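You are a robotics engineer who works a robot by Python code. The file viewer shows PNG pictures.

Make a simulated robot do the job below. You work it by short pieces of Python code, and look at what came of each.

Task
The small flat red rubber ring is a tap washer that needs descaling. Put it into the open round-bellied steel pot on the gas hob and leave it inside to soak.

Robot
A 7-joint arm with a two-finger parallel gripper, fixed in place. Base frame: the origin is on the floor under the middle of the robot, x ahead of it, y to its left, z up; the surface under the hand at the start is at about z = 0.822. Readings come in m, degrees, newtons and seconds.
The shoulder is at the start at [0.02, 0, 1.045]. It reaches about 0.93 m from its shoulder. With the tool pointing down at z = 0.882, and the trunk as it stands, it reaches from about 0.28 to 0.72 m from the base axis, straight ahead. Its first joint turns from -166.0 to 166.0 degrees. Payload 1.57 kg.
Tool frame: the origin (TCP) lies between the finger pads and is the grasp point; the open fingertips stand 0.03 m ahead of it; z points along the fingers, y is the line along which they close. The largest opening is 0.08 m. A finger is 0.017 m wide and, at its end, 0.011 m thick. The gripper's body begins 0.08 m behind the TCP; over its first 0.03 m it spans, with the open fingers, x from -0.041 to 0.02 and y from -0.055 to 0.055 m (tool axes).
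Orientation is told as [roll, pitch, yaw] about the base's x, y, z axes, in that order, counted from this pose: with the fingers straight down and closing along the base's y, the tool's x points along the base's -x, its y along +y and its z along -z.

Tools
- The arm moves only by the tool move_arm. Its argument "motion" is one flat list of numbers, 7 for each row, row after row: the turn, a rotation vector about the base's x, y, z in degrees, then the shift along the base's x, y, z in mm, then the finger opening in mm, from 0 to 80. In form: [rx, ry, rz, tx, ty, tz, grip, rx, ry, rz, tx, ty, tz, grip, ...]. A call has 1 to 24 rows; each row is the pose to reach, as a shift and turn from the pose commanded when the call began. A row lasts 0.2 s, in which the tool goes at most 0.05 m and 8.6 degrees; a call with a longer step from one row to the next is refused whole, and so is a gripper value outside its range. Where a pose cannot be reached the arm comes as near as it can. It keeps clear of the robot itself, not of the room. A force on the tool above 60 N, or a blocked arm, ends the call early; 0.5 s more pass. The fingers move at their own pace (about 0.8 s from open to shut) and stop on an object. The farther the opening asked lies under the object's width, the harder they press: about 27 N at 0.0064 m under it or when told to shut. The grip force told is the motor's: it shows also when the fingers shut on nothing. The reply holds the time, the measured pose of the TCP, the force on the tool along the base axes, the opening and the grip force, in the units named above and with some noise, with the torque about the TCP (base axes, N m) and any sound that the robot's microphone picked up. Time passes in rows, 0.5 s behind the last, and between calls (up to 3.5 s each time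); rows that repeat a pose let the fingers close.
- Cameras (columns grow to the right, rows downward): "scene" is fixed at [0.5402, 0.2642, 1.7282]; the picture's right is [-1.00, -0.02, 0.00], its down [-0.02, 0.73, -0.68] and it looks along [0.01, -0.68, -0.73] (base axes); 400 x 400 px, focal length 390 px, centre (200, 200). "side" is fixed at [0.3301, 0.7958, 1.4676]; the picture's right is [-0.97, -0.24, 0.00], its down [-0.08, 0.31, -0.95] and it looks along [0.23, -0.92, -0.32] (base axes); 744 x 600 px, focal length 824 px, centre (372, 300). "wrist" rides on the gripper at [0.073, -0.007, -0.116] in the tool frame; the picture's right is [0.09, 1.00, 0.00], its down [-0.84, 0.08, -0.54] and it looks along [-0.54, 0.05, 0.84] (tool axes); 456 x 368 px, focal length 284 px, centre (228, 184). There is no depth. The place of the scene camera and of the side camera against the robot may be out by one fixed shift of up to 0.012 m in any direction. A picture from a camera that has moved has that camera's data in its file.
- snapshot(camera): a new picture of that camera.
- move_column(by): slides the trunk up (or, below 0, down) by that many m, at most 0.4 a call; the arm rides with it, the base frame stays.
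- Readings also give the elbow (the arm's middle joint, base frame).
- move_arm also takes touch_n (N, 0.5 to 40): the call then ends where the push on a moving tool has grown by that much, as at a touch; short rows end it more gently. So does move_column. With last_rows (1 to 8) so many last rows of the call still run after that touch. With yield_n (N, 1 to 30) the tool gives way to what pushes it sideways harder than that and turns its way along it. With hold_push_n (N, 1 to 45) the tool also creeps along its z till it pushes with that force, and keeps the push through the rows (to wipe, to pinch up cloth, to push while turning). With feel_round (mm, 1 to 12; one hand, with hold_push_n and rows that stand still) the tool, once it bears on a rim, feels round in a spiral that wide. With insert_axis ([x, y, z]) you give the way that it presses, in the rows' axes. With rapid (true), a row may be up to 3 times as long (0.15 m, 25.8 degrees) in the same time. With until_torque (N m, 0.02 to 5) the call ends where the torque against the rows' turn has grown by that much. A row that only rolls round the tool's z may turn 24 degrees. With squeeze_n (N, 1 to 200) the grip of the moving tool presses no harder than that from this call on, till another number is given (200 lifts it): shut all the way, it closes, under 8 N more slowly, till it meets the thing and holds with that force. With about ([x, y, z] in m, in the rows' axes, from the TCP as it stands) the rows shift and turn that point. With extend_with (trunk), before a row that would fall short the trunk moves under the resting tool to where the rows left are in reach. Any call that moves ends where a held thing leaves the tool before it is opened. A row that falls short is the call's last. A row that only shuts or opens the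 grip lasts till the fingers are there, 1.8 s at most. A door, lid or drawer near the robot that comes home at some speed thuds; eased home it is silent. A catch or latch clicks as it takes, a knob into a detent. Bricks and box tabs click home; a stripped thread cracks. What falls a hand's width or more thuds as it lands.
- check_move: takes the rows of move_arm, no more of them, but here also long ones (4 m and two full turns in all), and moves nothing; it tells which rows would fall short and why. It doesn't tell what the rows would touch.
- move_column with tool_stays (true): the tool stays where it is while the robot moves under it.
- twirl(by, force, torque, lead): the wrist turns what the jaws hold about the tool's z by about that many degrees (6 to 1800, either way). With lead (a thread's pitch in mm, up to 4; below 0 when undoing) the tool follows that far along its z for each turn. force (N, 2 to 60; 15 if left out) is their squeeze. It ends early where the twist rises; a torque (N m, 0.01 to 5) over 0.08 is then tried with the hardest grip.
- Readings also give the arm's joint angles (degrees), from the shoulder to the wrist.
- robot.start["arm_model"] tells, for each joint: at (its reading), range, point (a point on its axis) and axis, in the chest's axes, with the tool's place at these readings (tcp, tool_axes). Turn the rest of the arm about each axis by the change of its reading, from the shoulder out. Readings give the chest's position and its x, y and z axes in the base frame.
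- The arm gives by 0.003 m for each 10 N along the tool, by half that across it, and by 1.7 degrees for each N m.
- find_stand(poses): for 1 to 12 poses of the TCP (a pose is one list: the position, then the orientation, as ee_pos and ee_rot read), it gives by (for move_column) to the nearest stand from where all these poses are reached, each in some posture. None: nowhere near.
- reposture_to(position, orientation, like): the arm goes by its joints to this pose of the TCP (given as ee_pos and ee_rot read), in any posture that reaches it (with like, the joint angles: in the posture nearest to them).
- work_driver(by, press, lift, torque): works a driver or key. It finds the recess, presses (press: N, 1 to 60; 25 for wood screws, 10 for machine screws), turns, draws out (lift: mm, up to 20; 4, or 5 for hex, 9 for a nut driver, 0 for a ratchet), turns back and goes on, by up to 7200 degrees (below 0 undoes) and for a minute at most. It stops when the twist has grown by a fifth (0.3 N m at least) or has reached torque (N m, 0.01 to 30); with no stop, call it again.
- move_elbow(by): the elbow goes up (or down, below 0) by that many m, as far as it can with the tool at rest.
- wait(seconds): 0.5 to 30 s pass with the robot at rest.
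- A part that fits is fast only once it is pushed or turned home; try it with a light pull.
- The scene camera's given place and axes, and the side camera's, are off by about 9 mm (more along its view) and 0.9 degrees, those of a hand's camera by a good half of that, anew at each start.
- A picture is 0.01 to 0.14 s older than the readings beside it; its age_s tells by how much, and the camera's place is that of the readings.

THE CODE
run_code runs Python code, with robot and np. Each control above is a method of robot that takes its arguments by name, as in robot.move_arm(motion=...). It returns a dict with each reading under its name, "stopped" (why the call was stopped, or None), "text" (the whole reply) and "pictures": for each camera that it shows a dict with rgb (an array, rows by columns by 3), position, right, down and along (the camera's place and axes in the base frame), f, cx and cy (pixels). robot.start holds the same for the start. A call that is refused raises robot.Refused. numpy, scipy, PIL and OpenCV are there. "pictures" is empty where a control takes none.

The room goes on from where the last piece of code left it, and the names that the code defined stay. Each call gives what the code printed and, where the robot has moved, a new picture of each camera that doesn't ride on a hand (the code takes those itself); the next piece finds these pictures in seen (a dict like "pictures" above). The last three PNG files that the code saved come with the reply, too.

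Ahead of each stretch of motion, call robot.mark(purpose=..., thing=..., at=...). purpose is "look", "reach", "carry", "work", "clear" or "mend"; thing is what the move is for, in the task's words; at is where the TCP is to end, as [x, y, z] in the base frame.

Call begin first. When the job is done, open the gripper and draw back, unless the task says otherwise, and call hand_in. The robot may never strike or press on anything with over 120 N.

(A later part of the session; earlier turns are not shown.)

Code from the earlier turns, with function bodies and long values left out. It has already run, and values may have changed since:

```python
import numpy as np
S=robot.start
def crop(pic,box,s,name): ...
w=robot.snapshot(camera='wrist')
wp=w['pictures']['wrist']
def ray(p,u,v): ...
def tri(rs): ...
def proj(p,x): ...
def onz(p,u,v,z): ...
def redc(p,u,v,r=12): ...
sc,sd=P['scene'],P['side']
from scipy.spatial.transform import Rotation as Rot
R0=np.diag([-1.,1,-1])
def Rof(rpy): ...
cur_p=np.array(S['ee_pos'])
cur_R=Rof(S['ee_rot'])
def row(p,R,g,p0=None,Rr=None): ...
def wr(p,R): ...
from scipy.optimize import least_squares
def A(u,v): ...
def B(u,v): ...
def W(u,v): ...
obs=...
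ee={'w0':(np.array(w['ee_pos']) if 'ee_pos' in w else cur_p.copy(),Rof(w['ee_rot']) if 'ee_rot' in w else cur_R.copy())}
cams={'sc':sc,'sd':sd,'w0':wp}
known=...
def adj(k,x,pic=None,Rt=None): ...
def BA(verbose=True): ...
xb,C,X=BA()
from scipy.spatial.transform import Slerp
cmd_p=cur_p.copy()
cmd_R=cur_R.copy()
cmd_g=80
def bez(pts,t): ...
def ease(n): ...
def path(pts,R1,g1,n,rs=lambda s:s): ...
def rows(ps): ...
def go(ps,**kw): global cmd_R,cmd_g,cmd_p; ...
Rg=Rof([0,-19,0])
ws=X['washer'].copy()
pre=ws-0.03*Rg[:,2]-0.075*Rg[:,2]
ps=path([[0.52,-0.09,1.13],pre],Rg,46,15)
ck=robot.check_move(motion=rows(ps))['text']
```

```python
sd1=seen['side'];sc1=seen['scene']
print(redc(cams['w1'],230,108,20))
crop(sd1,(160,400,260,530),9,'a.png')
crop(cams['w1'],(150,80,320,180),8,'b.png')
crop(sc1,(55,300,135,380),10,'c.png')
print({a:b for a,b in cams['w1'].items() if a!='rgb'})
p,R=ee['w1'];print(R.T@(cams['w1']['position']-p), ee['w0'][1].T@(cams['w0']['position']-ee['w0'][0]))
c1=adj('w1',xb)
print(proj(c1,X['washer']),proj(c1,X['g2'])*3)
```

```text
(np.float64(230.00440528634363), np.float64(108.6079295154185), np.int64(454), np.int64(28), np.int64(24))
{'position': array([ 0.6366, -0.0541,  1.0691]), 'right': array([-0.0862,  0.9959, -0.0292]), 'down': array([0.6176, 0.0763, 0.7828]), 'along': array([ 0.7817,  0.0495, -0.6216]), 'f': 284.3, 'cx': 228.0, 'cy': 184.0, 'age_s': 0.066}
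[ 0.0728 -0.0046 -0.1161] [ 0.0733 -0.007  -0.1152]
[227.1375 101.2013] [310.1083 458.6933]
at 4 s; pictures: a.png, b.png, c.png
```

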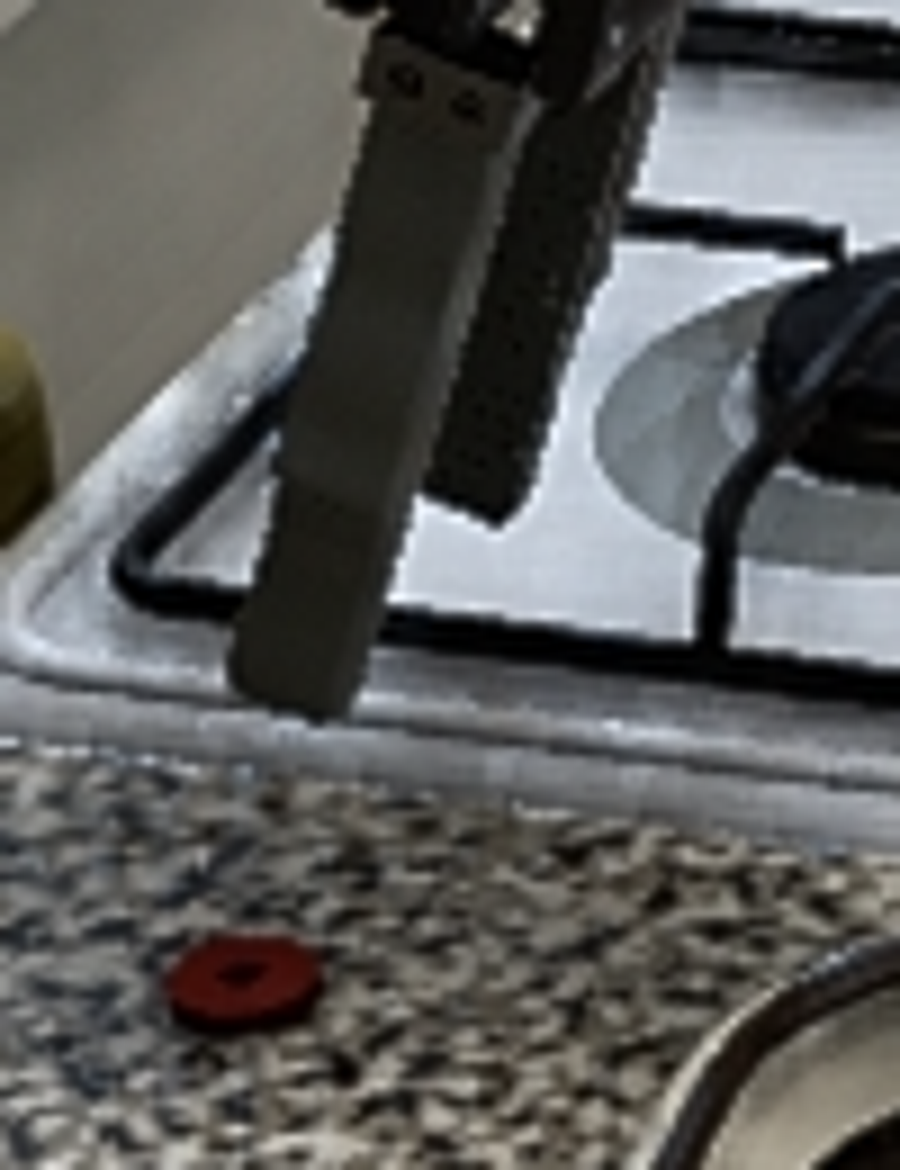

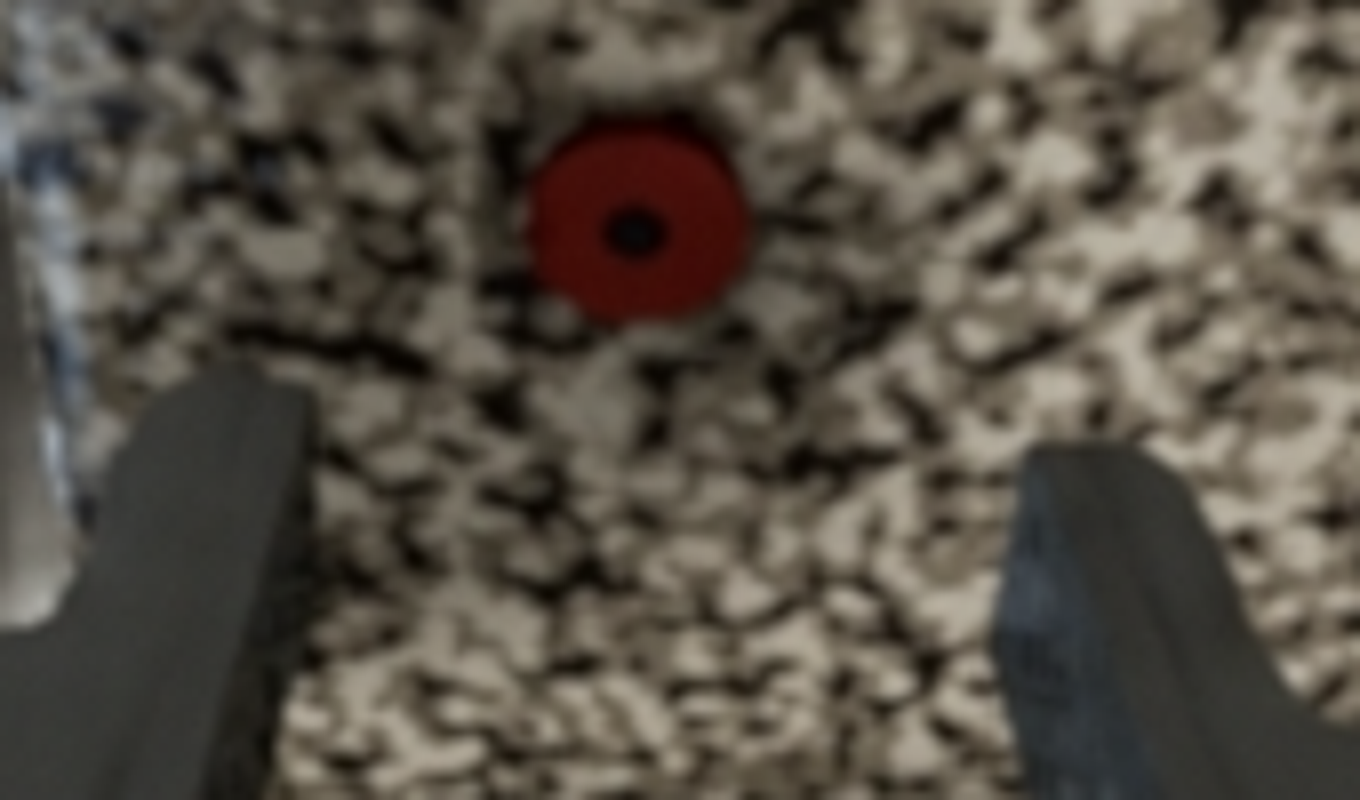

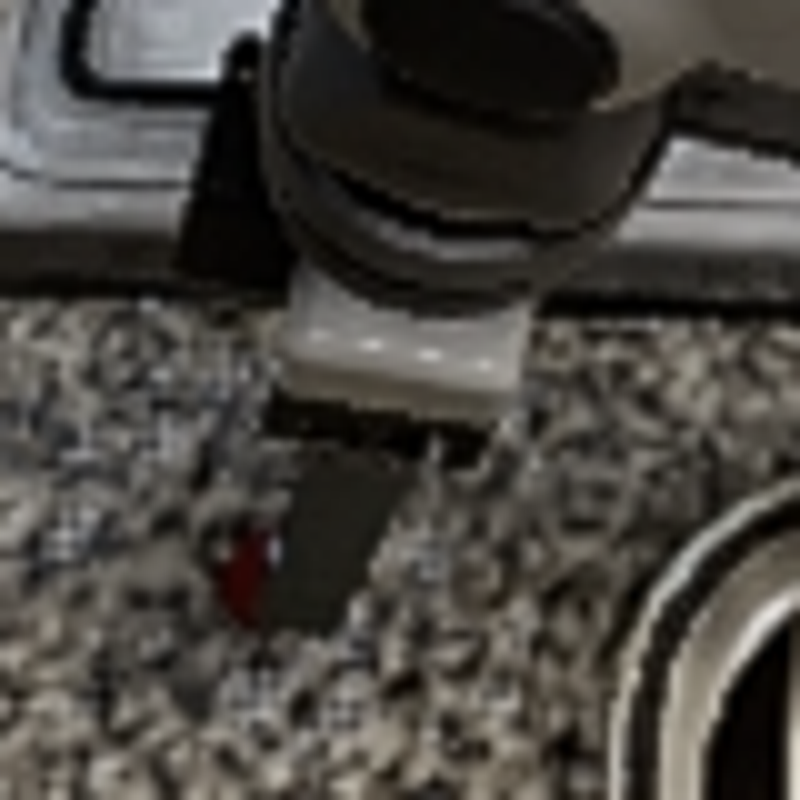

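```python
def camR(c): return np.array([c['right'],c['down'],c['along']]).T
Rtc=ee['w0'][1].T@camR(cams['w0']); ttc=np.array([0.073,-0.007,-0.1157])
def ee_from_cam(c):
    R=Rot.from_matrix(camR(c)@Rtc.T).as_matrix(); return c['position']-R@ttc,R
print(ee_from_cam(cams['w0'])[0],ee['w0'][0]);print(ee_from_cam(cams['w1'])[0],ee['w1'][0],cmd_p, Rot.from_matrix(ee_from_cam(cams['w1'])[1]@R0.T).as_euler('xyz',degrees=True))
for i in range(3):
    c=robot.snapshot(camera='wrist')['pictures']['wrist'];print(ee_from_cam(c)[0],redc(c,230,108,20)[:2])
ee['w1']=ee_from_cam(cams['w1'])
obs['washer']={'sc':(82.5,357.6),'sd':(186.9,508.1),'w0':(273.37,225.3),'w1':(229.8,108.9)}
obs['g2']['w1']=W(310,468)
obs['g6']={'sc':A(258,757),'sd':B(328,604),'w0':W(684,652),'w1':W(208,180)}
known+=[('sd','w1',(0,0.031,0.03),(160+283/9,400+706/9)),('sd','w1',(0,-0.0231,0.03),(160+463/9,400+508/9)),
 ('w1','w1',(0.0085,-0.0231,0.03),(150+308/8,80+385/8)),('w1','w1',(0.0085,0.0231,0.03),(150+1030/8,80+446/8)),('w1','w1',(-0.0085,0.0231,0.03),(150+995/8,80+635/8))]
xb,C,X=BA()
d=(X['washer']-C['w1']['position'])@C['w1']['along'];print('diam',27.6*d/284.3)
```

```text
[ 0.3696 -0.199   1.3253] [ 0.3699 -0.199   1.3258]
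[ 0.7428 -0.0474  0.9829] [ 0.7431 -0.0495  0.9828] [ 0.7412 -0.0509  0.9841] [ -0.042  -18.682   -0.0902]
[ 0.7428 -0.0474  0.9829] (np.float64(229.89958158995816), np.float64(108.5))
[ 0.7428 -0.0474  0.9829] (np.float64(229.8389121338912), np.float64(108.53138075313808))
[ 0.7428 -0.0474  0.9829] (np.float64(229.68595041322314), np.float64(108.50413223140495))
[[-0.008  -0.0056 -0.0009]
 [ 0.005   0.0065  0.0152]
 [-0.0016  0.0023  0.0073]
 [-0.0008 -0.0057 -0.0016]
 [-0.0067 -0.0018  0.0056]
 [-0.0005 -0.0089  0.0037]
 [-0.0091 -0.0014  0.003 ]]
washer [ 0.7802 -0.0484  0.8875] [0.0012 0.0007 0.0015] {'sc': [-0.2, 0.1], 'sd': [0.0, -0.1], 'w0': [-0.0, 0.6], 'w1': [-0.0, -0.2]}
big [ 0.5213 -0.2728  0.8689] [0.0016 0.0021 0.0025] {'sc': [0.1, -0.6], 'sd': [0.4, 0.4], 'w0': [0.1, 1.5]}
small [ 0.7574 -0.2628  0.8691] [0.0019 0.0023 0.0026] {'sc': [0.1, -0.2], 'sd': [-0.1, 0.0], 'w0': [0.1, -0.1]}
farring [ 0.5078 -0.5028  0.8663] [0.0022 0.0034 0.0037] {'sc': [0.2, -0.6], 'sd': [0.1, 0.2], 'w0': [0.1, 0.2]}
g1 [ 0.4084 -0.1658  0.8741] [0.0012 0.0019 0.002 ] {'sc': [-0.6, 0.8], 'sd': [0.0, -0.3], 'w0': [-0.1, -0.4]}
g2 [ 0.8588 -0.1666  0.8756] [0.0024 0.0018 0.0023] {'sc': [0.4, -0.1], 'sd': [0.3, 0.2], 'w0': [-1.9, 0.4], 'w1': [0.4, 0.2]}
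btn [ 0.7724 -0.6428  0.8696] [0.0037 0.005  0.0047] {'sc': [-0.2, 0.2], 'sd': [0.0, -0.1], 'w0': [-0.0, -0.1]}
g3 [ 0.4119 -0.584   0.8767] [0.0025 0.0042 0.0044] {'sc': [-0.2, 0.5], 'sd': [-0.5, -0.3], 'w0': [-0.0, -0.8]}
g4 [ 0.6314 -0.1646  0.8799] [0.0014 0.002  0.0021] {'sc': [0.5, -0.7], 'sd': [-0.1, 0.3], 'w0': [0.2, 0.4]}
g5 [ 0.521  -0.1648  0.8794] [0.0012 0.0018 0.0019] {'sc': [-0.1, -0.2], 'sd': [0.0, 0.0], 'w0': [0.1, -0.0]}
spout [ 0.681  -0.6128  0.9936] [0.0031 0.0044 0.0038] {'sc': [-0.5, 0.7], 'sd': [0.4, -0.0], 'w0': [-0.1, 0.2]}
g6 [ 0.7568 -0.1628  0.8801] [0.0017 0.002  0.0026] {'sc': [0.1, 0.8], 'sd': [-0.8, 0.1], 'w0': [1.6, -3.5], 'w1': [-0.5, 0.1]}
sd (0, 0.051, 0.03) [ 0.3 -0.2]
sc (0, 0.051, 0.03) [ 0.4 -0.4]
sc (0, -0.04, 0.03) [ 0.1 -0. ]
w0 (0.0085, -0.04, 0.03) [ 0.6 -0.7]
w0 (-0.0085, -0.04, 0.03) [1.4 1.3]
w0 (0.0085, 0.04, 0.03) [-0.3 -0. ]
w0 (-0.0085, 0.04, 0.03) [-0.7  1.2]
sd (0, 0.031, 0.03) [ 0.4 -0.9]
sd (0, -0.0231, 0.03) [-0.9 -0.1]
w1 (0.0085, -0.0231, 0.03) [ 2.  -2.4]
w1 (0.0085, 0.0231, 0.03) [-0.5 -2.7]
w1 (-0.0085, 0.0231, 0.03) [-1.8  1.9]
diam 0.021037621155447137
at 4 s; pictures: none, as the robot has not moved
```

```python
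r=robot.wait(seconds=0.5);print(r['text'])
c=robot.snapshot(camera='wrist')['pictures']['wrist'];print(ee_from_cam(c)[0],redc(c,230,108,20)[:2], cmd_p)
```

```text
time_s: 4.3
ee_pos: [0.743, -0.0496, 0.983]
ee_rot: [0.1, -18.9, -0.1]
wrist_force: [-0.7, 0.3, -0.4]
mean force: [0.06, 0.09, -0.27]
moment: [-0.02, 0.01, 0.02]
finger_gap: 0.0462
grasp_force: 0.2
joint angles: [2.9, 54.2, -3.8, 47.1, 5.3, 60.1, -6.4]
elbow: [0.3289, -0.0167, 1.2292]
trunk travel left (down, up): [-0.225, 0.255]
chest position: [-0.0005, -0.0004, 1.0458]
chest axes: [[1.0, 0.0, 0.0], [0.0, 1.0, 0.0], [0.0, 0.0, 1.0]]
[ 0.7428 -0.0475  0.983 ] (np.float64(229.8817787418655), np.float64(108.52603036876356)) [ 0.7412 -0.0509  0.9841]
at 4 s; pictures: scene, side
```

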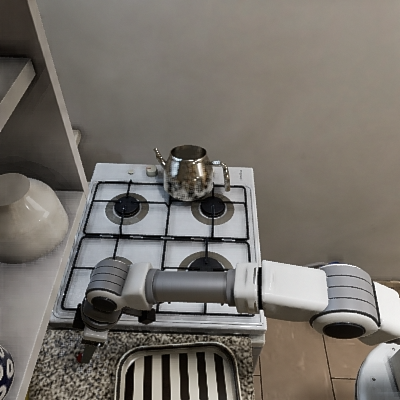

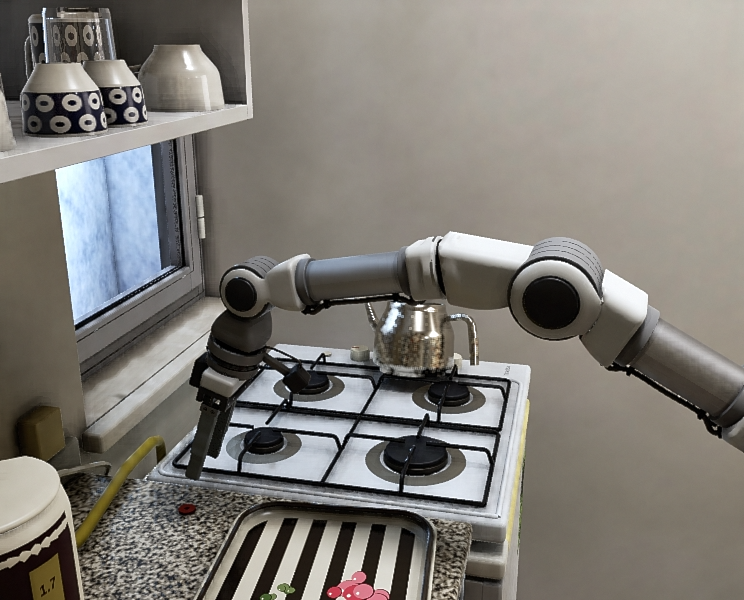

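```python
ws=X['washer'].copy()
grasp=np.array([ws[0],ws[1],ws[2]-0.0035+0.0015])-Rg@np.array([0.004,0,0.03])
off=ee['w1'][0]-cmd_p
tgt=grasp+[0,0,0.010]-off
print(grasp,off,wr(grasp,Rg))
ps=path([tgt+[-0.004,0,0.03],tgt],Rg,40,6)
ck=robot.check_move(motion=rows(ps+[(tgt-[0,0,0.014],Rg,40)]))['text'];print(ck)
if 'every row is in reach' in ck:
    robot.mark(purpose='reach',thing='red rubber tap washer',at=[float(v) for v in grasp])
    r=go(ps)
    cams['w2']=robot.snapshot(camera='wrist')['pictures']['wrist'];ee['w2']=ee_from_cam(cams['w2'])
    print(ee['w2'][0],cmd_p,proj(adj('w2',xb),ws))
    crop(cams['w2'],(150,80,320,200),8,'b.png')
    s2=robot.snapshot(camera='side')['pictures']['side'];crop(s2,(150,450,230,530),12,'a.png')
```

```text
[ 0.7742 -0.0484  0.9152] [ 0.0016  0.0035 -0.0012] (array([ 0.701 , -0.0484,  1.1279]), np.float64(0.6877234567437414), np.float64(0.682705153364111))
every row is in reach
time_s: 6.0
ee_pos: [0.7714, -0.0523, 0.9262]
ee_rot: [0.1, -19.2, -0.1]
wrist_force: [0.5, -0.9, 0.9]
moment: [-0.01, 0.03, -0.01]
finger_gap: 0.0399
grasp_force: 0.1
joint angles: [3.3, 64.6, -3.5, 36.4, 5.4, 60.0, -6.1]
elbow: [0.3573, -0.0234, 1.1681]
joints allow a turn about the tool's z of: [190.0, -180.0]
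trunk travel left (down, up): [-0.225, 0.255]
chest position: [-0.0005, -0.0004, 1.0458]
chest axes: [[1.0, 0.0, 0.0], [0.0, 1.0, 0.0], [0.0, 0.0, 1.0]]
[ 0.772  -0.0513  0.9253] [ 0.7727 -0.0519  0.9264] [238.8393 130.5215]
at 6 s; pictures: scene, side, b.png, a.png
```

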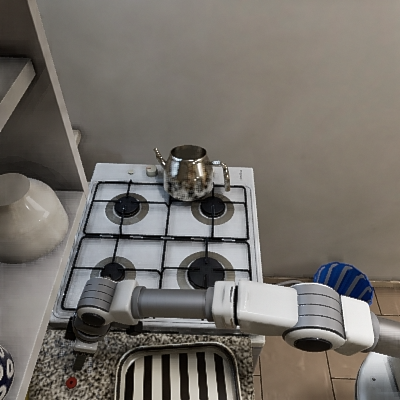

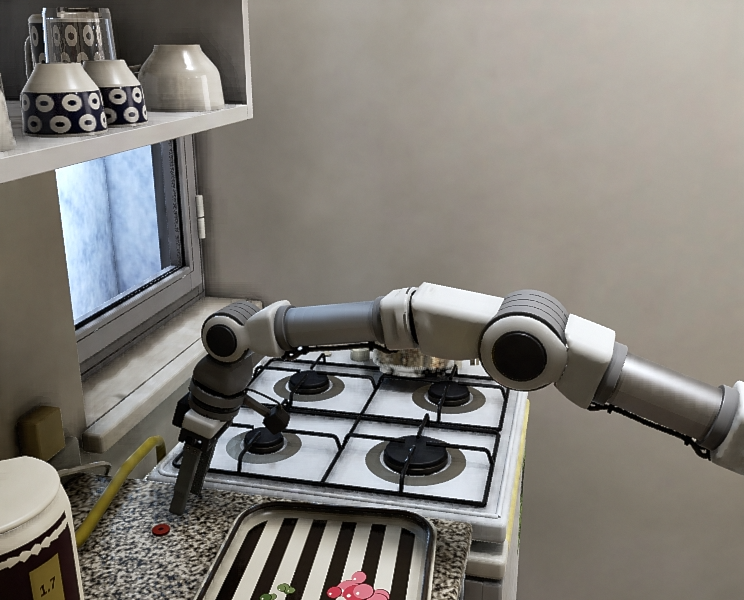

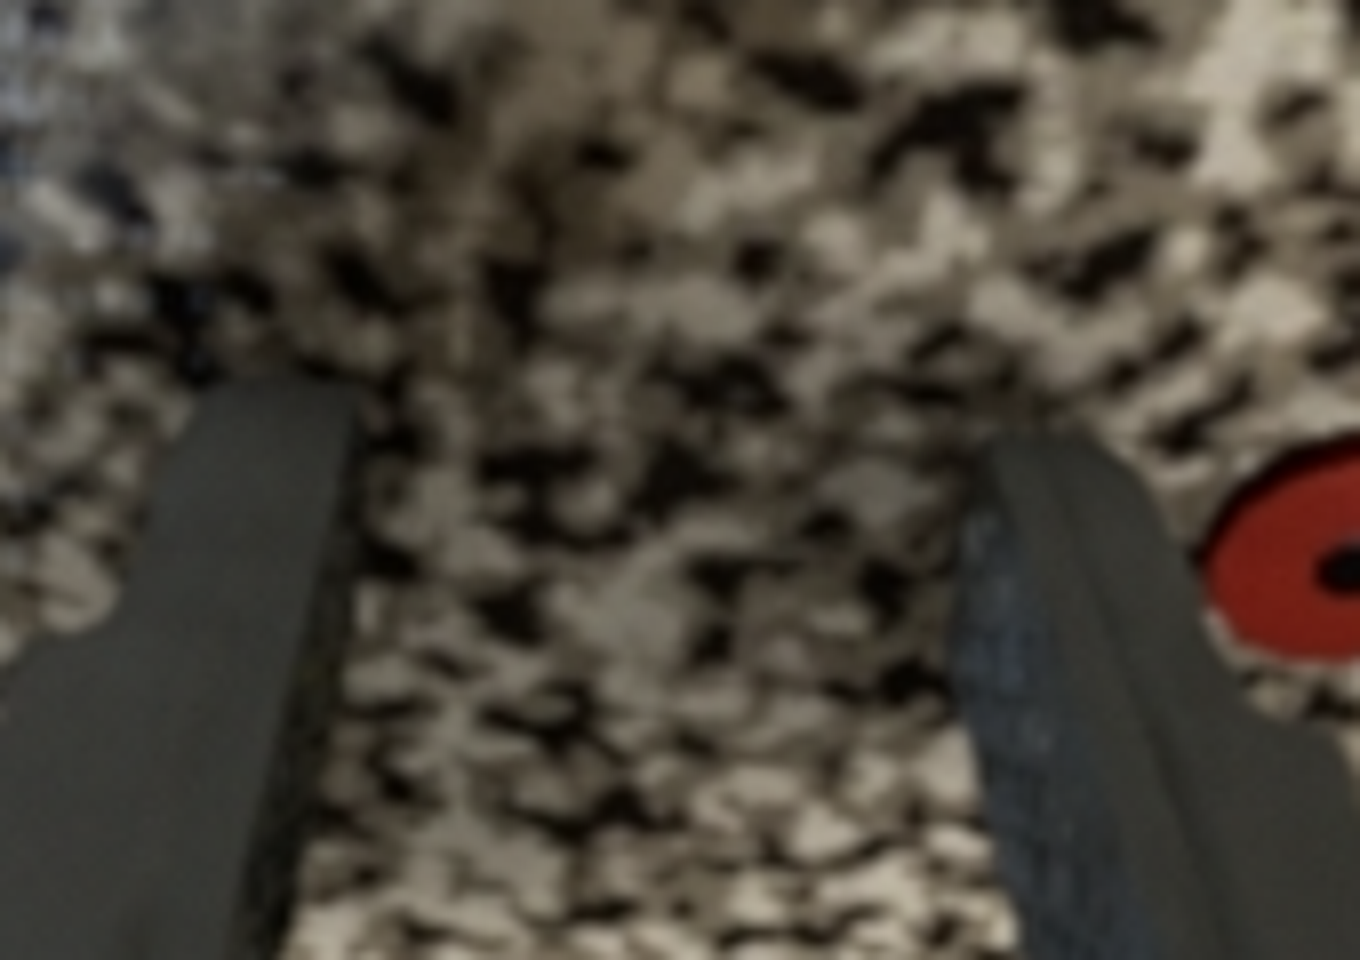

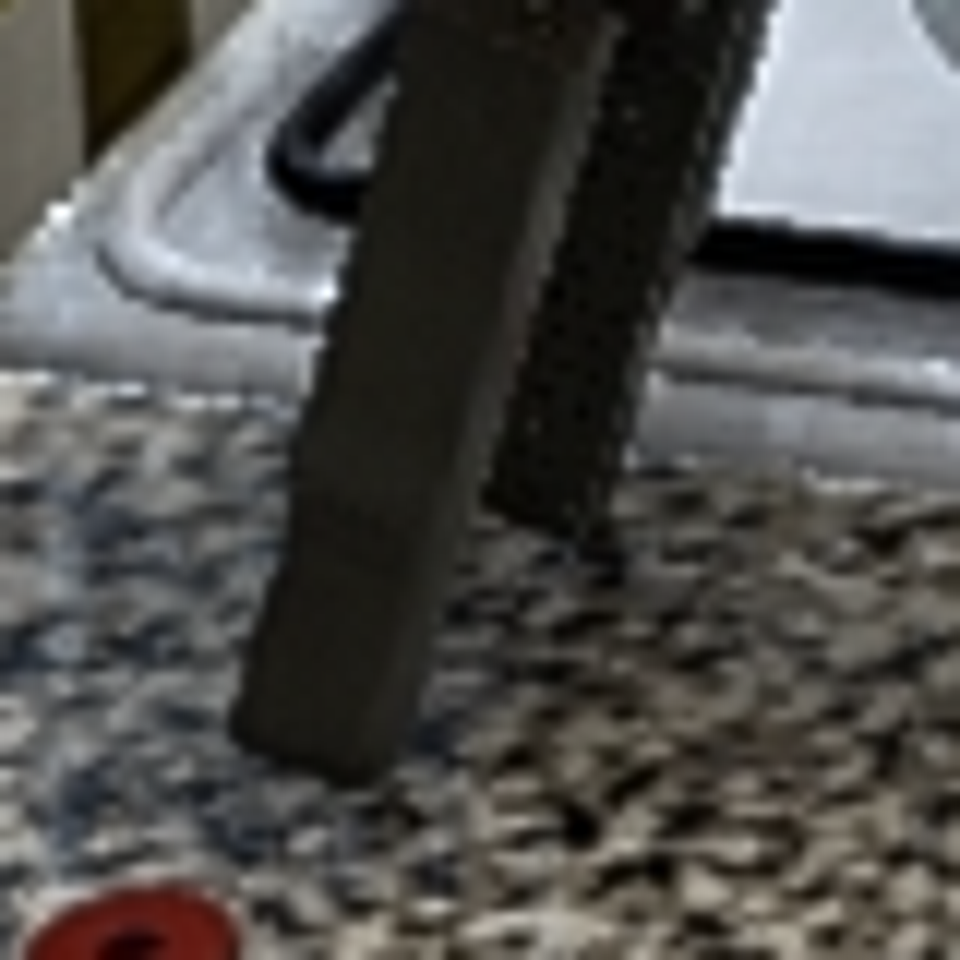

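```python
print(r['text'])
for i in range(2):
    cw=robot.snapshot(camera='wrist')['pictures']['wrist'];cs=robot.snapshot(camera='side')['pictures']['side'];cc=robot.snapshot(camera='scene')['pictures']['scene']
    a=redc(cc,71,383);b=redc(cs,161,529,14);c=redc(cw,321,150,28);print(a,b,c)
    print(tri([ray(C['sc'],*a[:2]),ray(C['sd'],*b[:2]),ray(adj('w2',xb),*c[:2])]))
crop(cw,(0,0,456,368),3,'c.png');crop(cw,(270,110,370,190),10,'b.png');crop(cs,(0,380,300,600),4,'a.png')
```

```text
time_s: 6.0
ee_pos: [0.7714, -0.0523, 0.9262]
ee_rot: [0.1, -19.2, -0.1]
wrist_force: [0.5, -0.9, 0.9]
moment: [-0.01, 0.03, -0.01]
finger_gap: 0.0399
grasp_force: 0.1
joint angles: [3.3, 64.6, -3.5, 36.4, 5.4, 60.0, -6.1]
elbow: [0.3573, -0.0234, 1.1681]
joints allow a turn about the tool's z of: [190.0, -180.0]
trunk travel left (down, up): [-0.225, 0.255]
chest position: [-0.0005, -0.0004, 1.0458]
chest axes: [[1.0, 0.0, 0.0], [0.0, 1.0, 0.0], [0.0, 0.0, 1.0]]
(np.float64(71.52247191011236), np.float64(382.7022471910112), np.int64(89), np.int64(11), np.int64(11)) (np.float64(161.01937984496124), np.float64(529.2286821705426), np.int64(129), np.int64(18), np.int64(10)) (np.float64(320.04609929078015), np.float64(149.57375886524824), np.int64(705), np.int64(39), np.int64(27))
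(array([0.7907, 0.0019, 0.8865]), [0.0005413054791071372, 0.0003347943626018706, 0.0003348369609222418])
(np.float64(71.5561797752809), np.float64(382.6573033707865), np.int64(89), np.int64(11), np.int64(11)) (np.float64(161.01937984496124), np.float64(529.2286821705426), np.int64(129), np.int64(18), np.int64(10)) (np.float64(320.0076923076923), np.float64(149.42727272727274), np.int64(715), np.int64(39), np.int64(27))
(array([0.7907, 0.0019, 0.8865]), [0.0005146292913092746, 0.00036757365372176135, 0.0003066975010702181])
at 6 s; pictures: c.png, b.png, a.png
```

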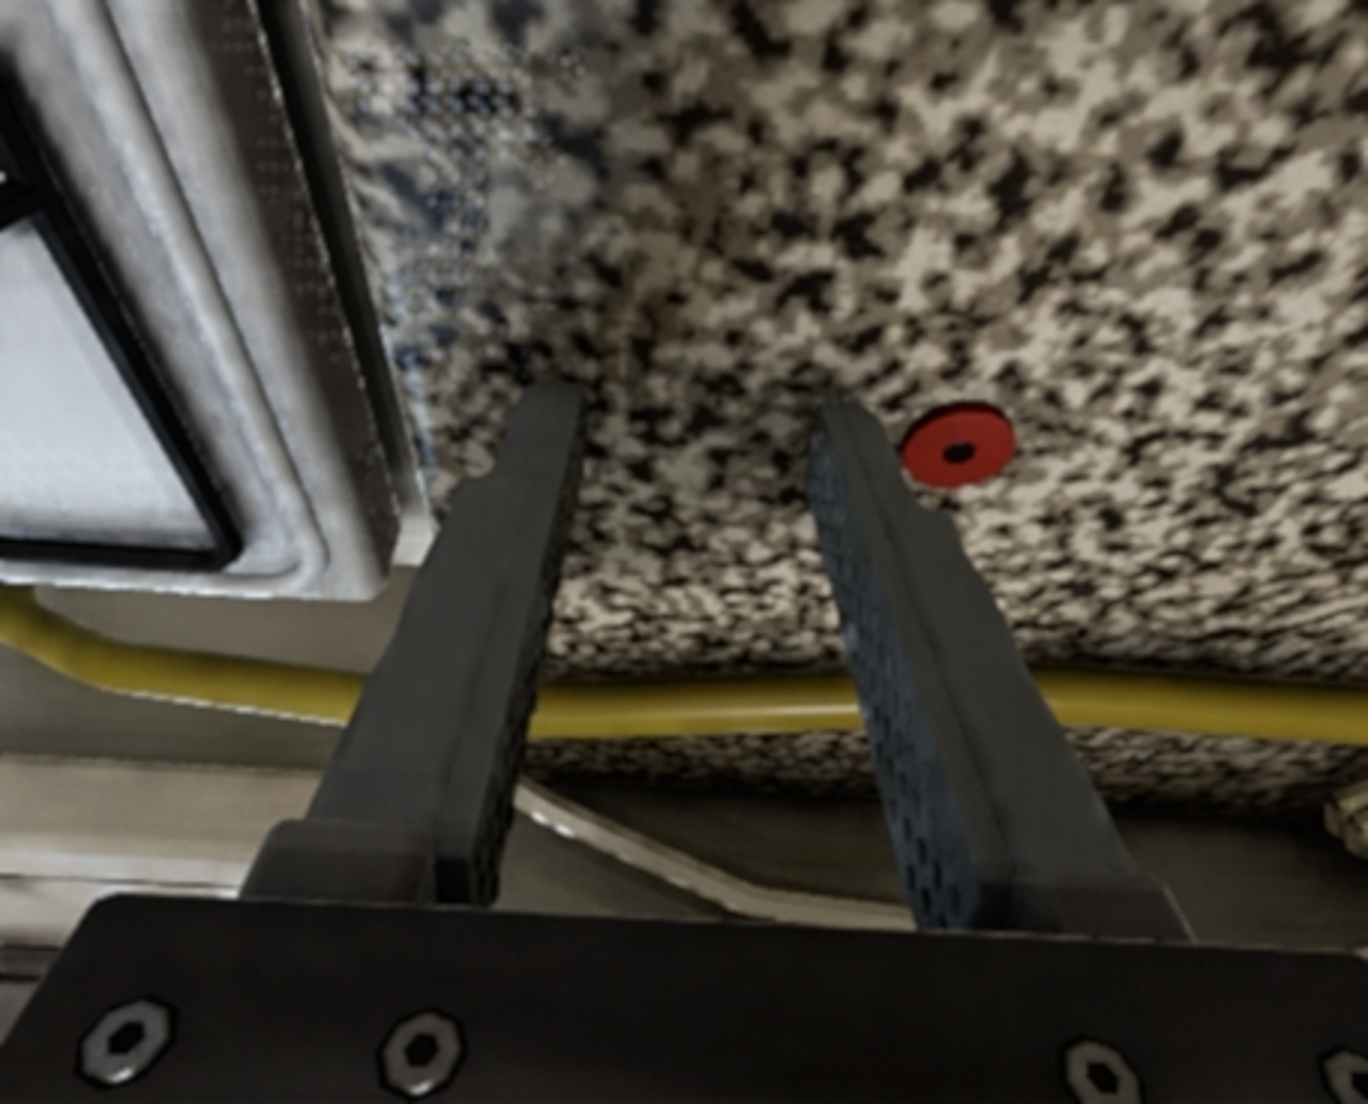

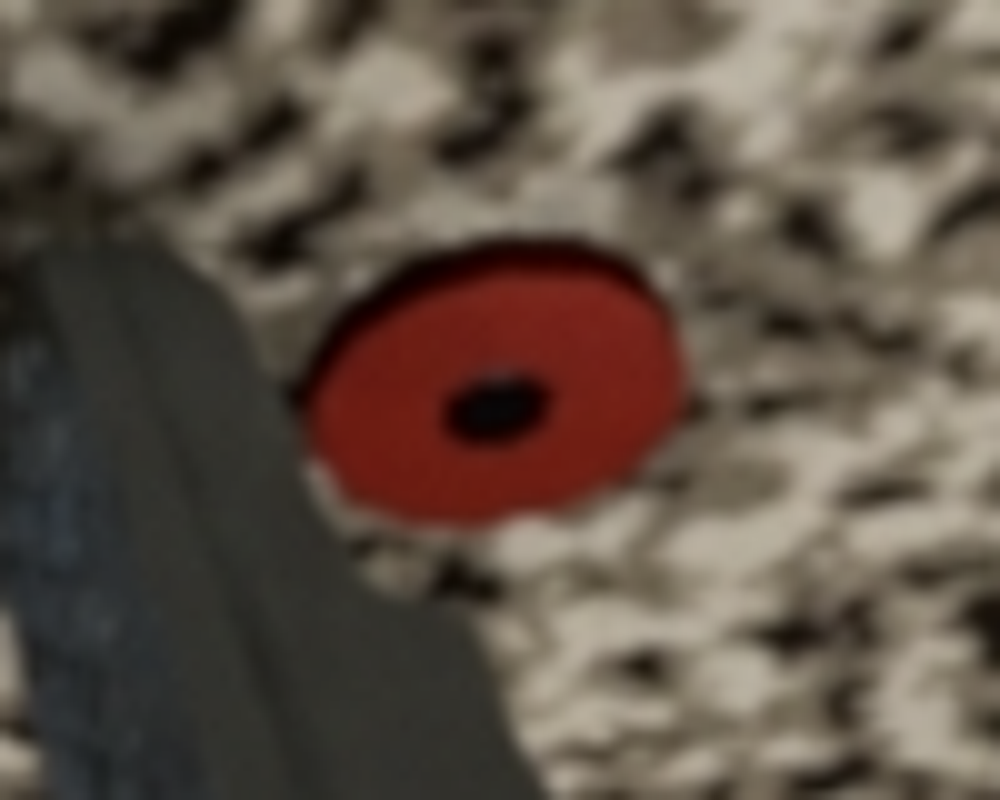

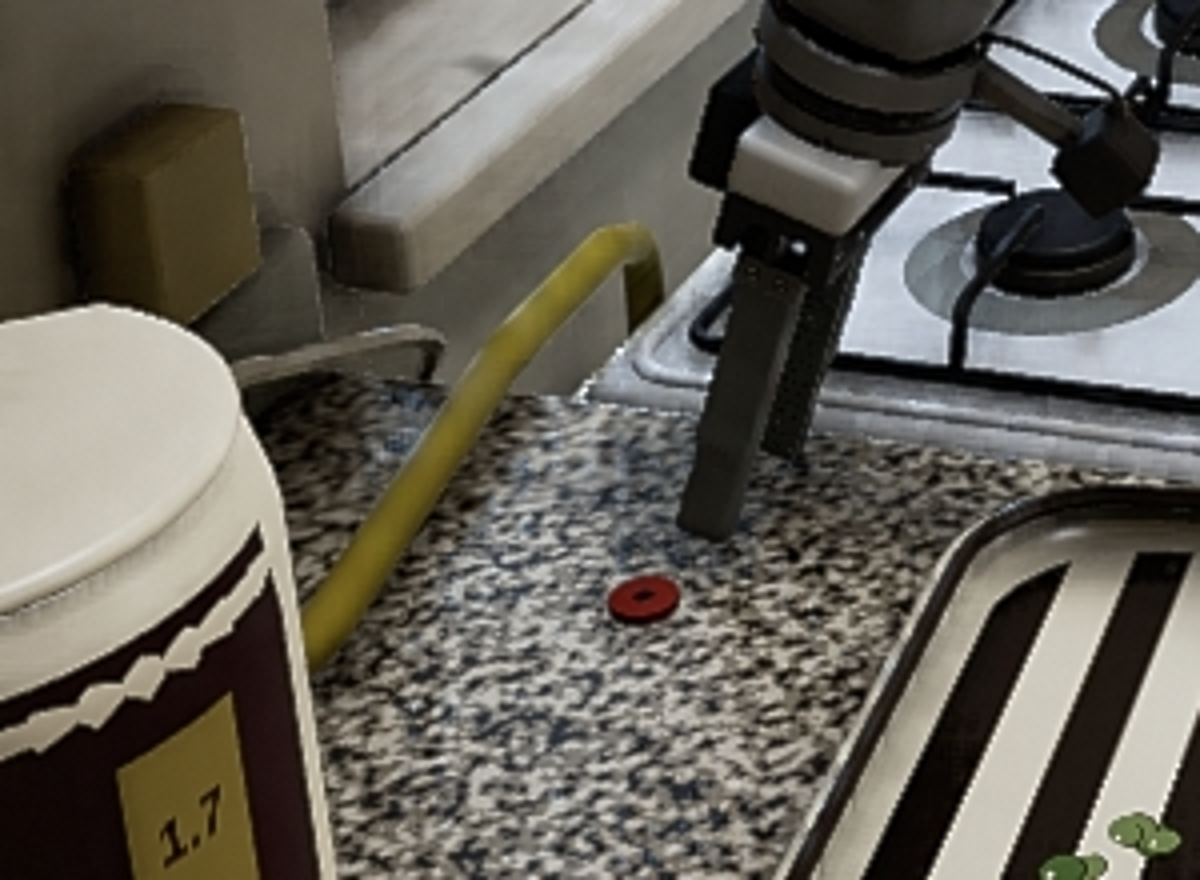

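```python
obs['washer2']={'sc':(71.55,382.6),'sd':(161.0,529.0),'w2':(319.7,149.8)}
obs['g2']['w2']=W(230,558)
known+=[('sd','w2',(0,0.028,0.03),(150+300/12,450+765/12)),('w2','w2',(0.0085,0.02,0.03),(150+985/8,80+436/8)),('w2','w2',(0.0085,-0.02,0.03),(150+360/8,80+385/8))]
xb,C,X=BA(False);print(X['washer'],X['washer2'])
ws=X['washer2'].copy()
print('kettle lid',tri([ray(C['sd'],60,480),ray(C['w0'],455,345)]))
Rg=Rof([0,-21,0])
grasp=np.array([ws[0],ws[1],ws[2]-0.0035+0.0015])-Rg@np.array([0.004,0,0.03])
tgt=grasp+[0,0,0.009]+[0,-0.001,0.001]
print(grasp,wr(grasp,Rg))
ps=path([cmd_p+[0.002,0.008,0.016],tgt+[-0.002,-0.008,0.016],tgt],Rg,40,6)
ck=robot.check_move(motion=rows(ps+[(tgt-[0,0,0.014],Rg,40)]))['text'];print(ck)
if 'every row is in reach' in ck:
    robot.mark(purpose='mend',thing='red rubber tap washer',at=[float(v) for v in grasp])
    r=go(ps)
    cams['w3']=robot.snapshot(camera='wrist')['pictures']['wrist'];ee['w3']=ee_from_cam(cams['w3'])
    print(ee['w3'][0],cmd_p,proj(adj('w3',xb),ws))
    crop(cams['w3'],(150,80,320,200),8,'b.png')
    s3=robot.snapshot(camera='side')['pictures']['side'];crop(s3,(125,470,205,550),12,'a.png')
```

```text
[ 0.7792 -0.0484  0.8886] [0.7901 0.0011 0.887 ]
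kettle lid (array([0.7587, 0.2446, 1.1391]), [0.04023906592053716, 0.040239065920537484])
[0.7831 0.0011 0.9144] (array([0.7024, 0.0011, 1.1245]), np.float64(0.687052779361033), np.float64(0.682437403810446))
every row is in reach
time_s: 7.7
ee_pos: [0.7829, -0.0009, 0.9243]
ee_rot: [0.0, -21.1, -0.2]
wrist_force: [0.5, -0.5, -0.7]
moment: [-0.01, 0.01, -0.02]
finger_gap: 0.0399
grasp_force: 0.1
joint angles: [-1.1, 65.5, -4.3, 35.3, 4.6, 58.2, -1.5]
elbow: [0.3585, 0.004, 1.1626]
joints allow a turn about the tool's z of: [180.0, -180.0]
trunk travel left (down, up): [-0.225, 0.255]
chest position: [-0.0005, -0.0004, 1.0458]
chest axes: [[1.0, 0.0, 0.0], [0.0, 1.0, 0.0], [0.0, 0.0, 1.0]]
[0.7842 0.0003 0.924 ] [0.7831 0.0001 0.9244] [235.5061 126.649 ]
at 8 s; pictures: scene, side, b.png, a.png
```

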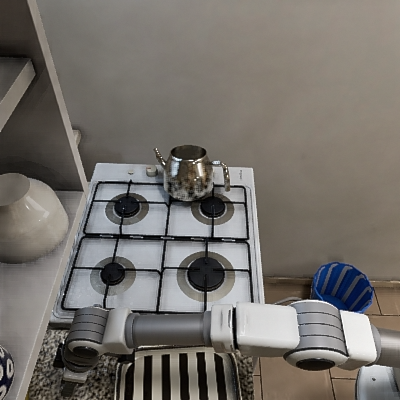

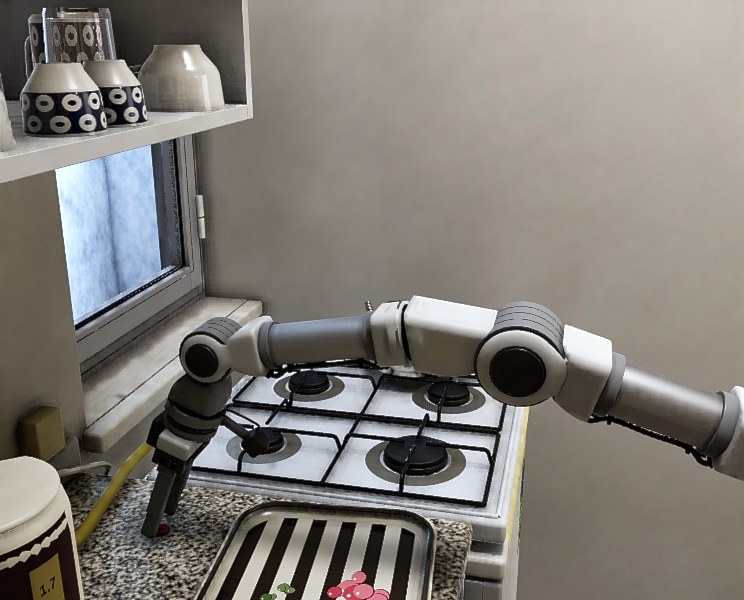

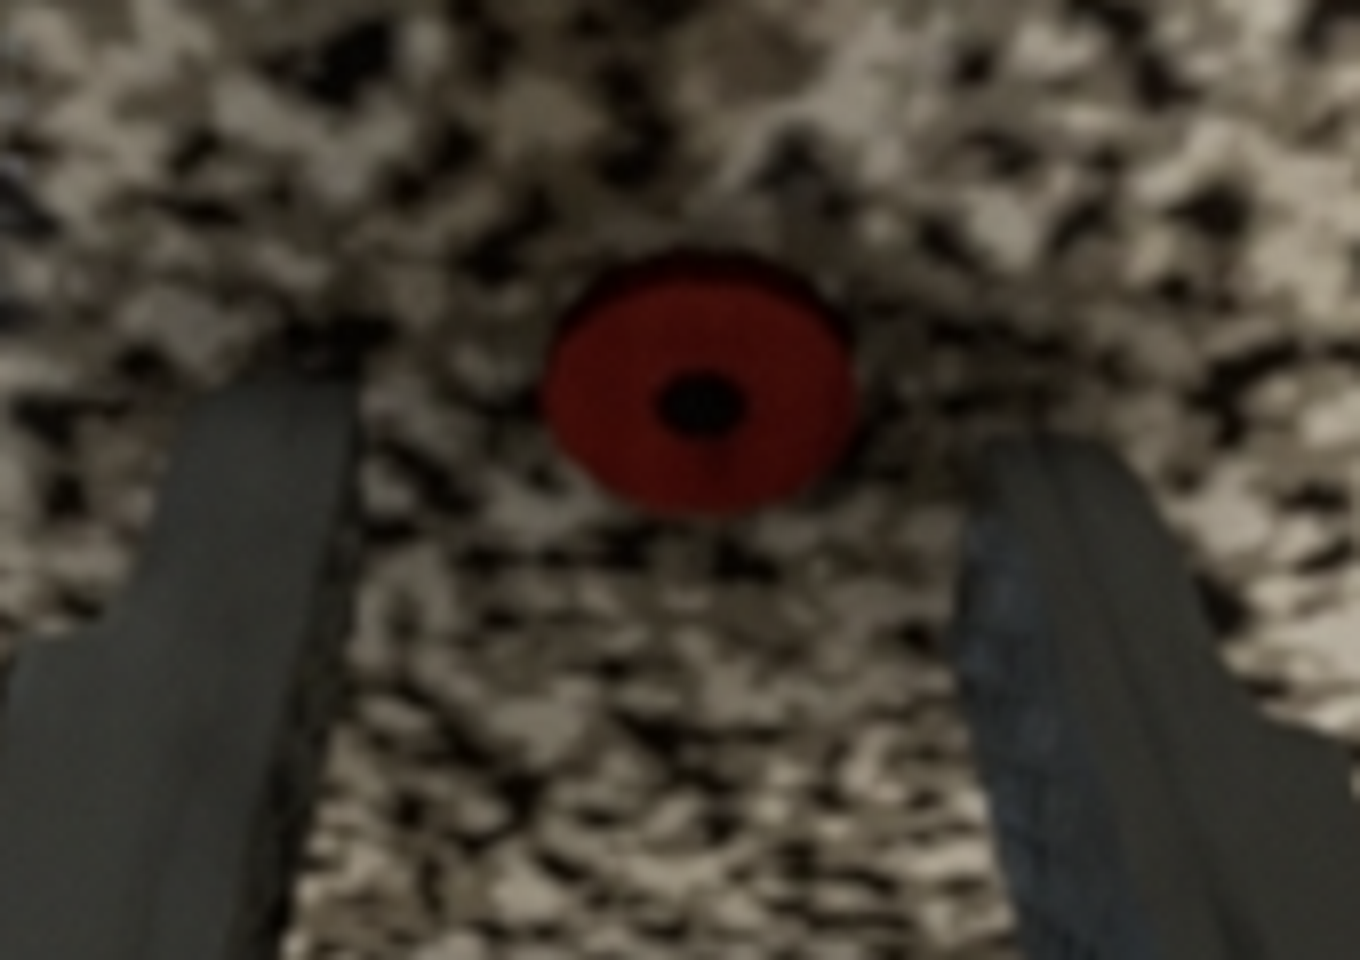

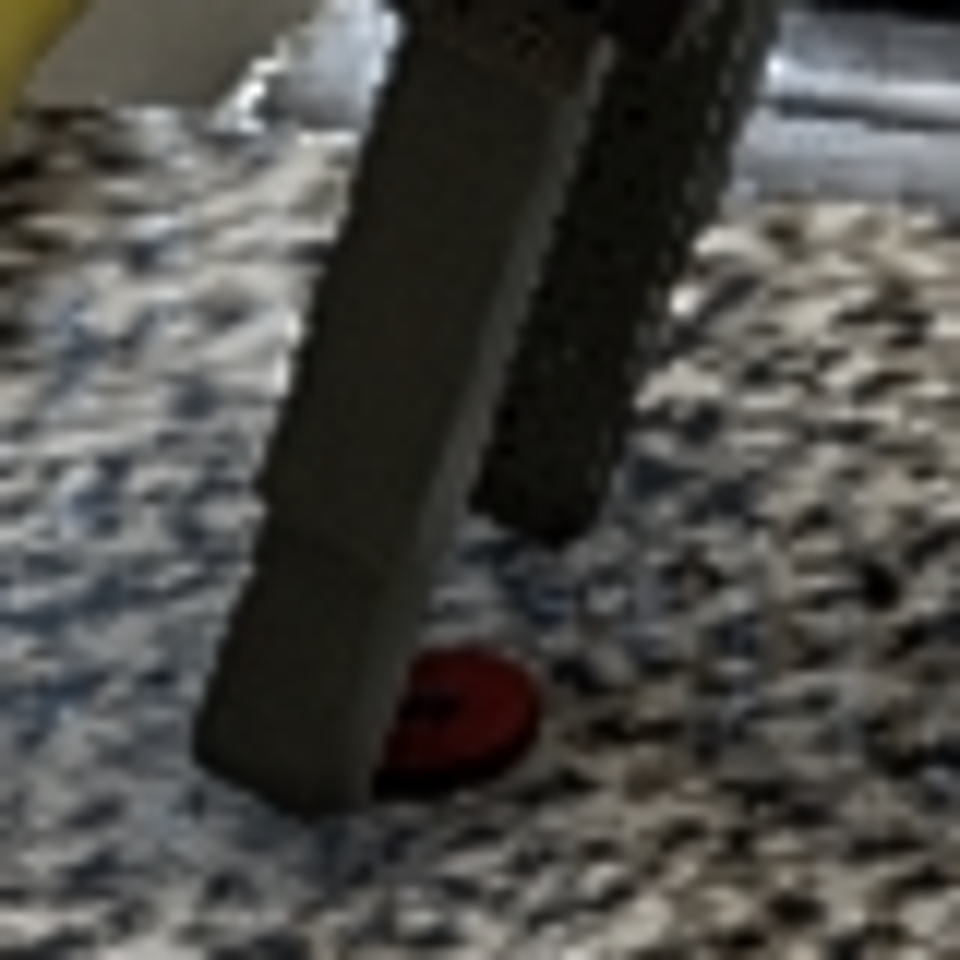

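```python
obs['washer2']['w3']=(237.6,129.9)
known+=[('sd','w3',(0,0.028,0.03),(125+262/12,470+795/12)),('sd','w3',(0,-0.02,0.03),(125+520/12,470+530/12))]
xb,C,X=BA(False);print(X['washer'],X['washer2'],xb[12:18])
p,R=ee['w3']
print('washer top in tool',R.T@(X['washer2']-p), 'rel base to tip pt',X['washer2']-(p+R@[0.004,0,0.03]))
for k,uv in obs['washer2'].items():print(k,proj(C[k],X['washer2'])-uv)
for k,e,pt,uv in known[-2:]: print(k,pt,np.round(proj(C[k],ee[e][0]+ee[e][1]@np.array(pt))-uv,1))
# only this pose: wrist + side rays
x=tri([ray(C['w3'],237.6,129.9),ray(C['sd'],161,529)]);print(x, x[0]-(p+R@[0.004,0,0.03]))
d=(X['washer2']-C['w3']['position'])@C['w3']['along'];print('diam',315/8*d/284.3)
for pt in [(0.0085,-0.02,0.03),(0.0085,0.02,0.03),(-0.0085,0.02,0.03),(0.004,0,0.03)]:print(pt,(proj(C['w3'],p+R@np.array(pt))-[150,80])*8)
```

```text
[ 0.7797 -0.0483  0.8884] [0.7911 0.0018 0.8875] [-0.0063 -0.0021  0.0057 -0.0025 -0.0102  0.0045]
washer top in tool [0.0067 0.0015 0.0365] rel base to tip pt [-0.0002  0.0015 -0.007 ]
sc [-0.3418 -0.1647]
sd [-0.1807  0.3758]
w2 [0.6998 1.6866]
w3 [-0.8485 -1.2408]
sd (0, 0.028, 0.03) [-0.  -1.1]
sd (0, -0.02, 0.03) [-2.8 -0.5]
(array([0.7906, 0.0022, 0.8887]), [0.00017526987769796496, 0.00017526987769803099]) [-0.0007  0.0019 -0.0058]
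diam 0.021551989914138675
(0.0085, -0.02, 0.03) [372.0016 375.1063]
(0.0085, 0.02, 0.03) [978.8756 424.7801]
(-0.0085, 0.02, 0.03) [936.7399 649.9035]
(0.004, 0, 0.03) [670.6945 463.2094]
at 8 s; pictures: none, as the robot has not moved
```

```python
p0=cmd_p.copy()
ps=[(p0+[-0.0003*min(1,k/2),0.0017*min(1,k/2),-d/1000],Rg,40) for k,d in enumerate([2.5,5,6.5,8,9.2,10.4,11.6,12.8,14],1)]
robot.mark(purpose='reach',thing='red rubber tap washer',at=[0.783,0.001,0.916])
r=go(ps,touch_n=2.5)
cams['w4']=robot.snapshot(camera='wrist')['pictures']['wrist'];ee['w4']=ee_from_cam(cams['w4']);print(ee['w4'][0])
crop(cams['w4'],(150,80,320,200),8,'b.png')
s3=robot.snapshot(camera='side')['pictures']['side'];crop(s3,(125,470,205,550),12,'a.png')
```

```text
time_s: 9.7
ee_pos: [0.7822, 0.0021, 0.9163]
ee_rot: [0.0, -21.1, -0.1]
wrist_force: [0.2, -0.5, 0.6]
moment: [-0.02, 0.02, -0.01]
finger_gap: 0.0399
grasp_force: 0.0
joint angles: [-1.4, 65.7, -4.3, 36.2, 4.6, 57.1, -1.3]
elbow: [0.3617, 0.0061, 1.1629]
joints allow a turn about the tool's z of: [180.0, -180.0]
trunk travel left (down, up): [-0.225, 0.255]
chest position: [-0.0005, -0.0004, 1.0458]
chest axes: [[1.0, 0.0, 0.0], [0.0, 1.0, 0.0], [0.0, 0.0, 1.0]]
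stopped in row 7: the force on the tool changed by as much as was asked; the commanded pose now lies on the row's line, as far along as the tool got
[0.7827 0.002  0.9153]
at 10 s; pictures: scene, side, b.png, a.png
```

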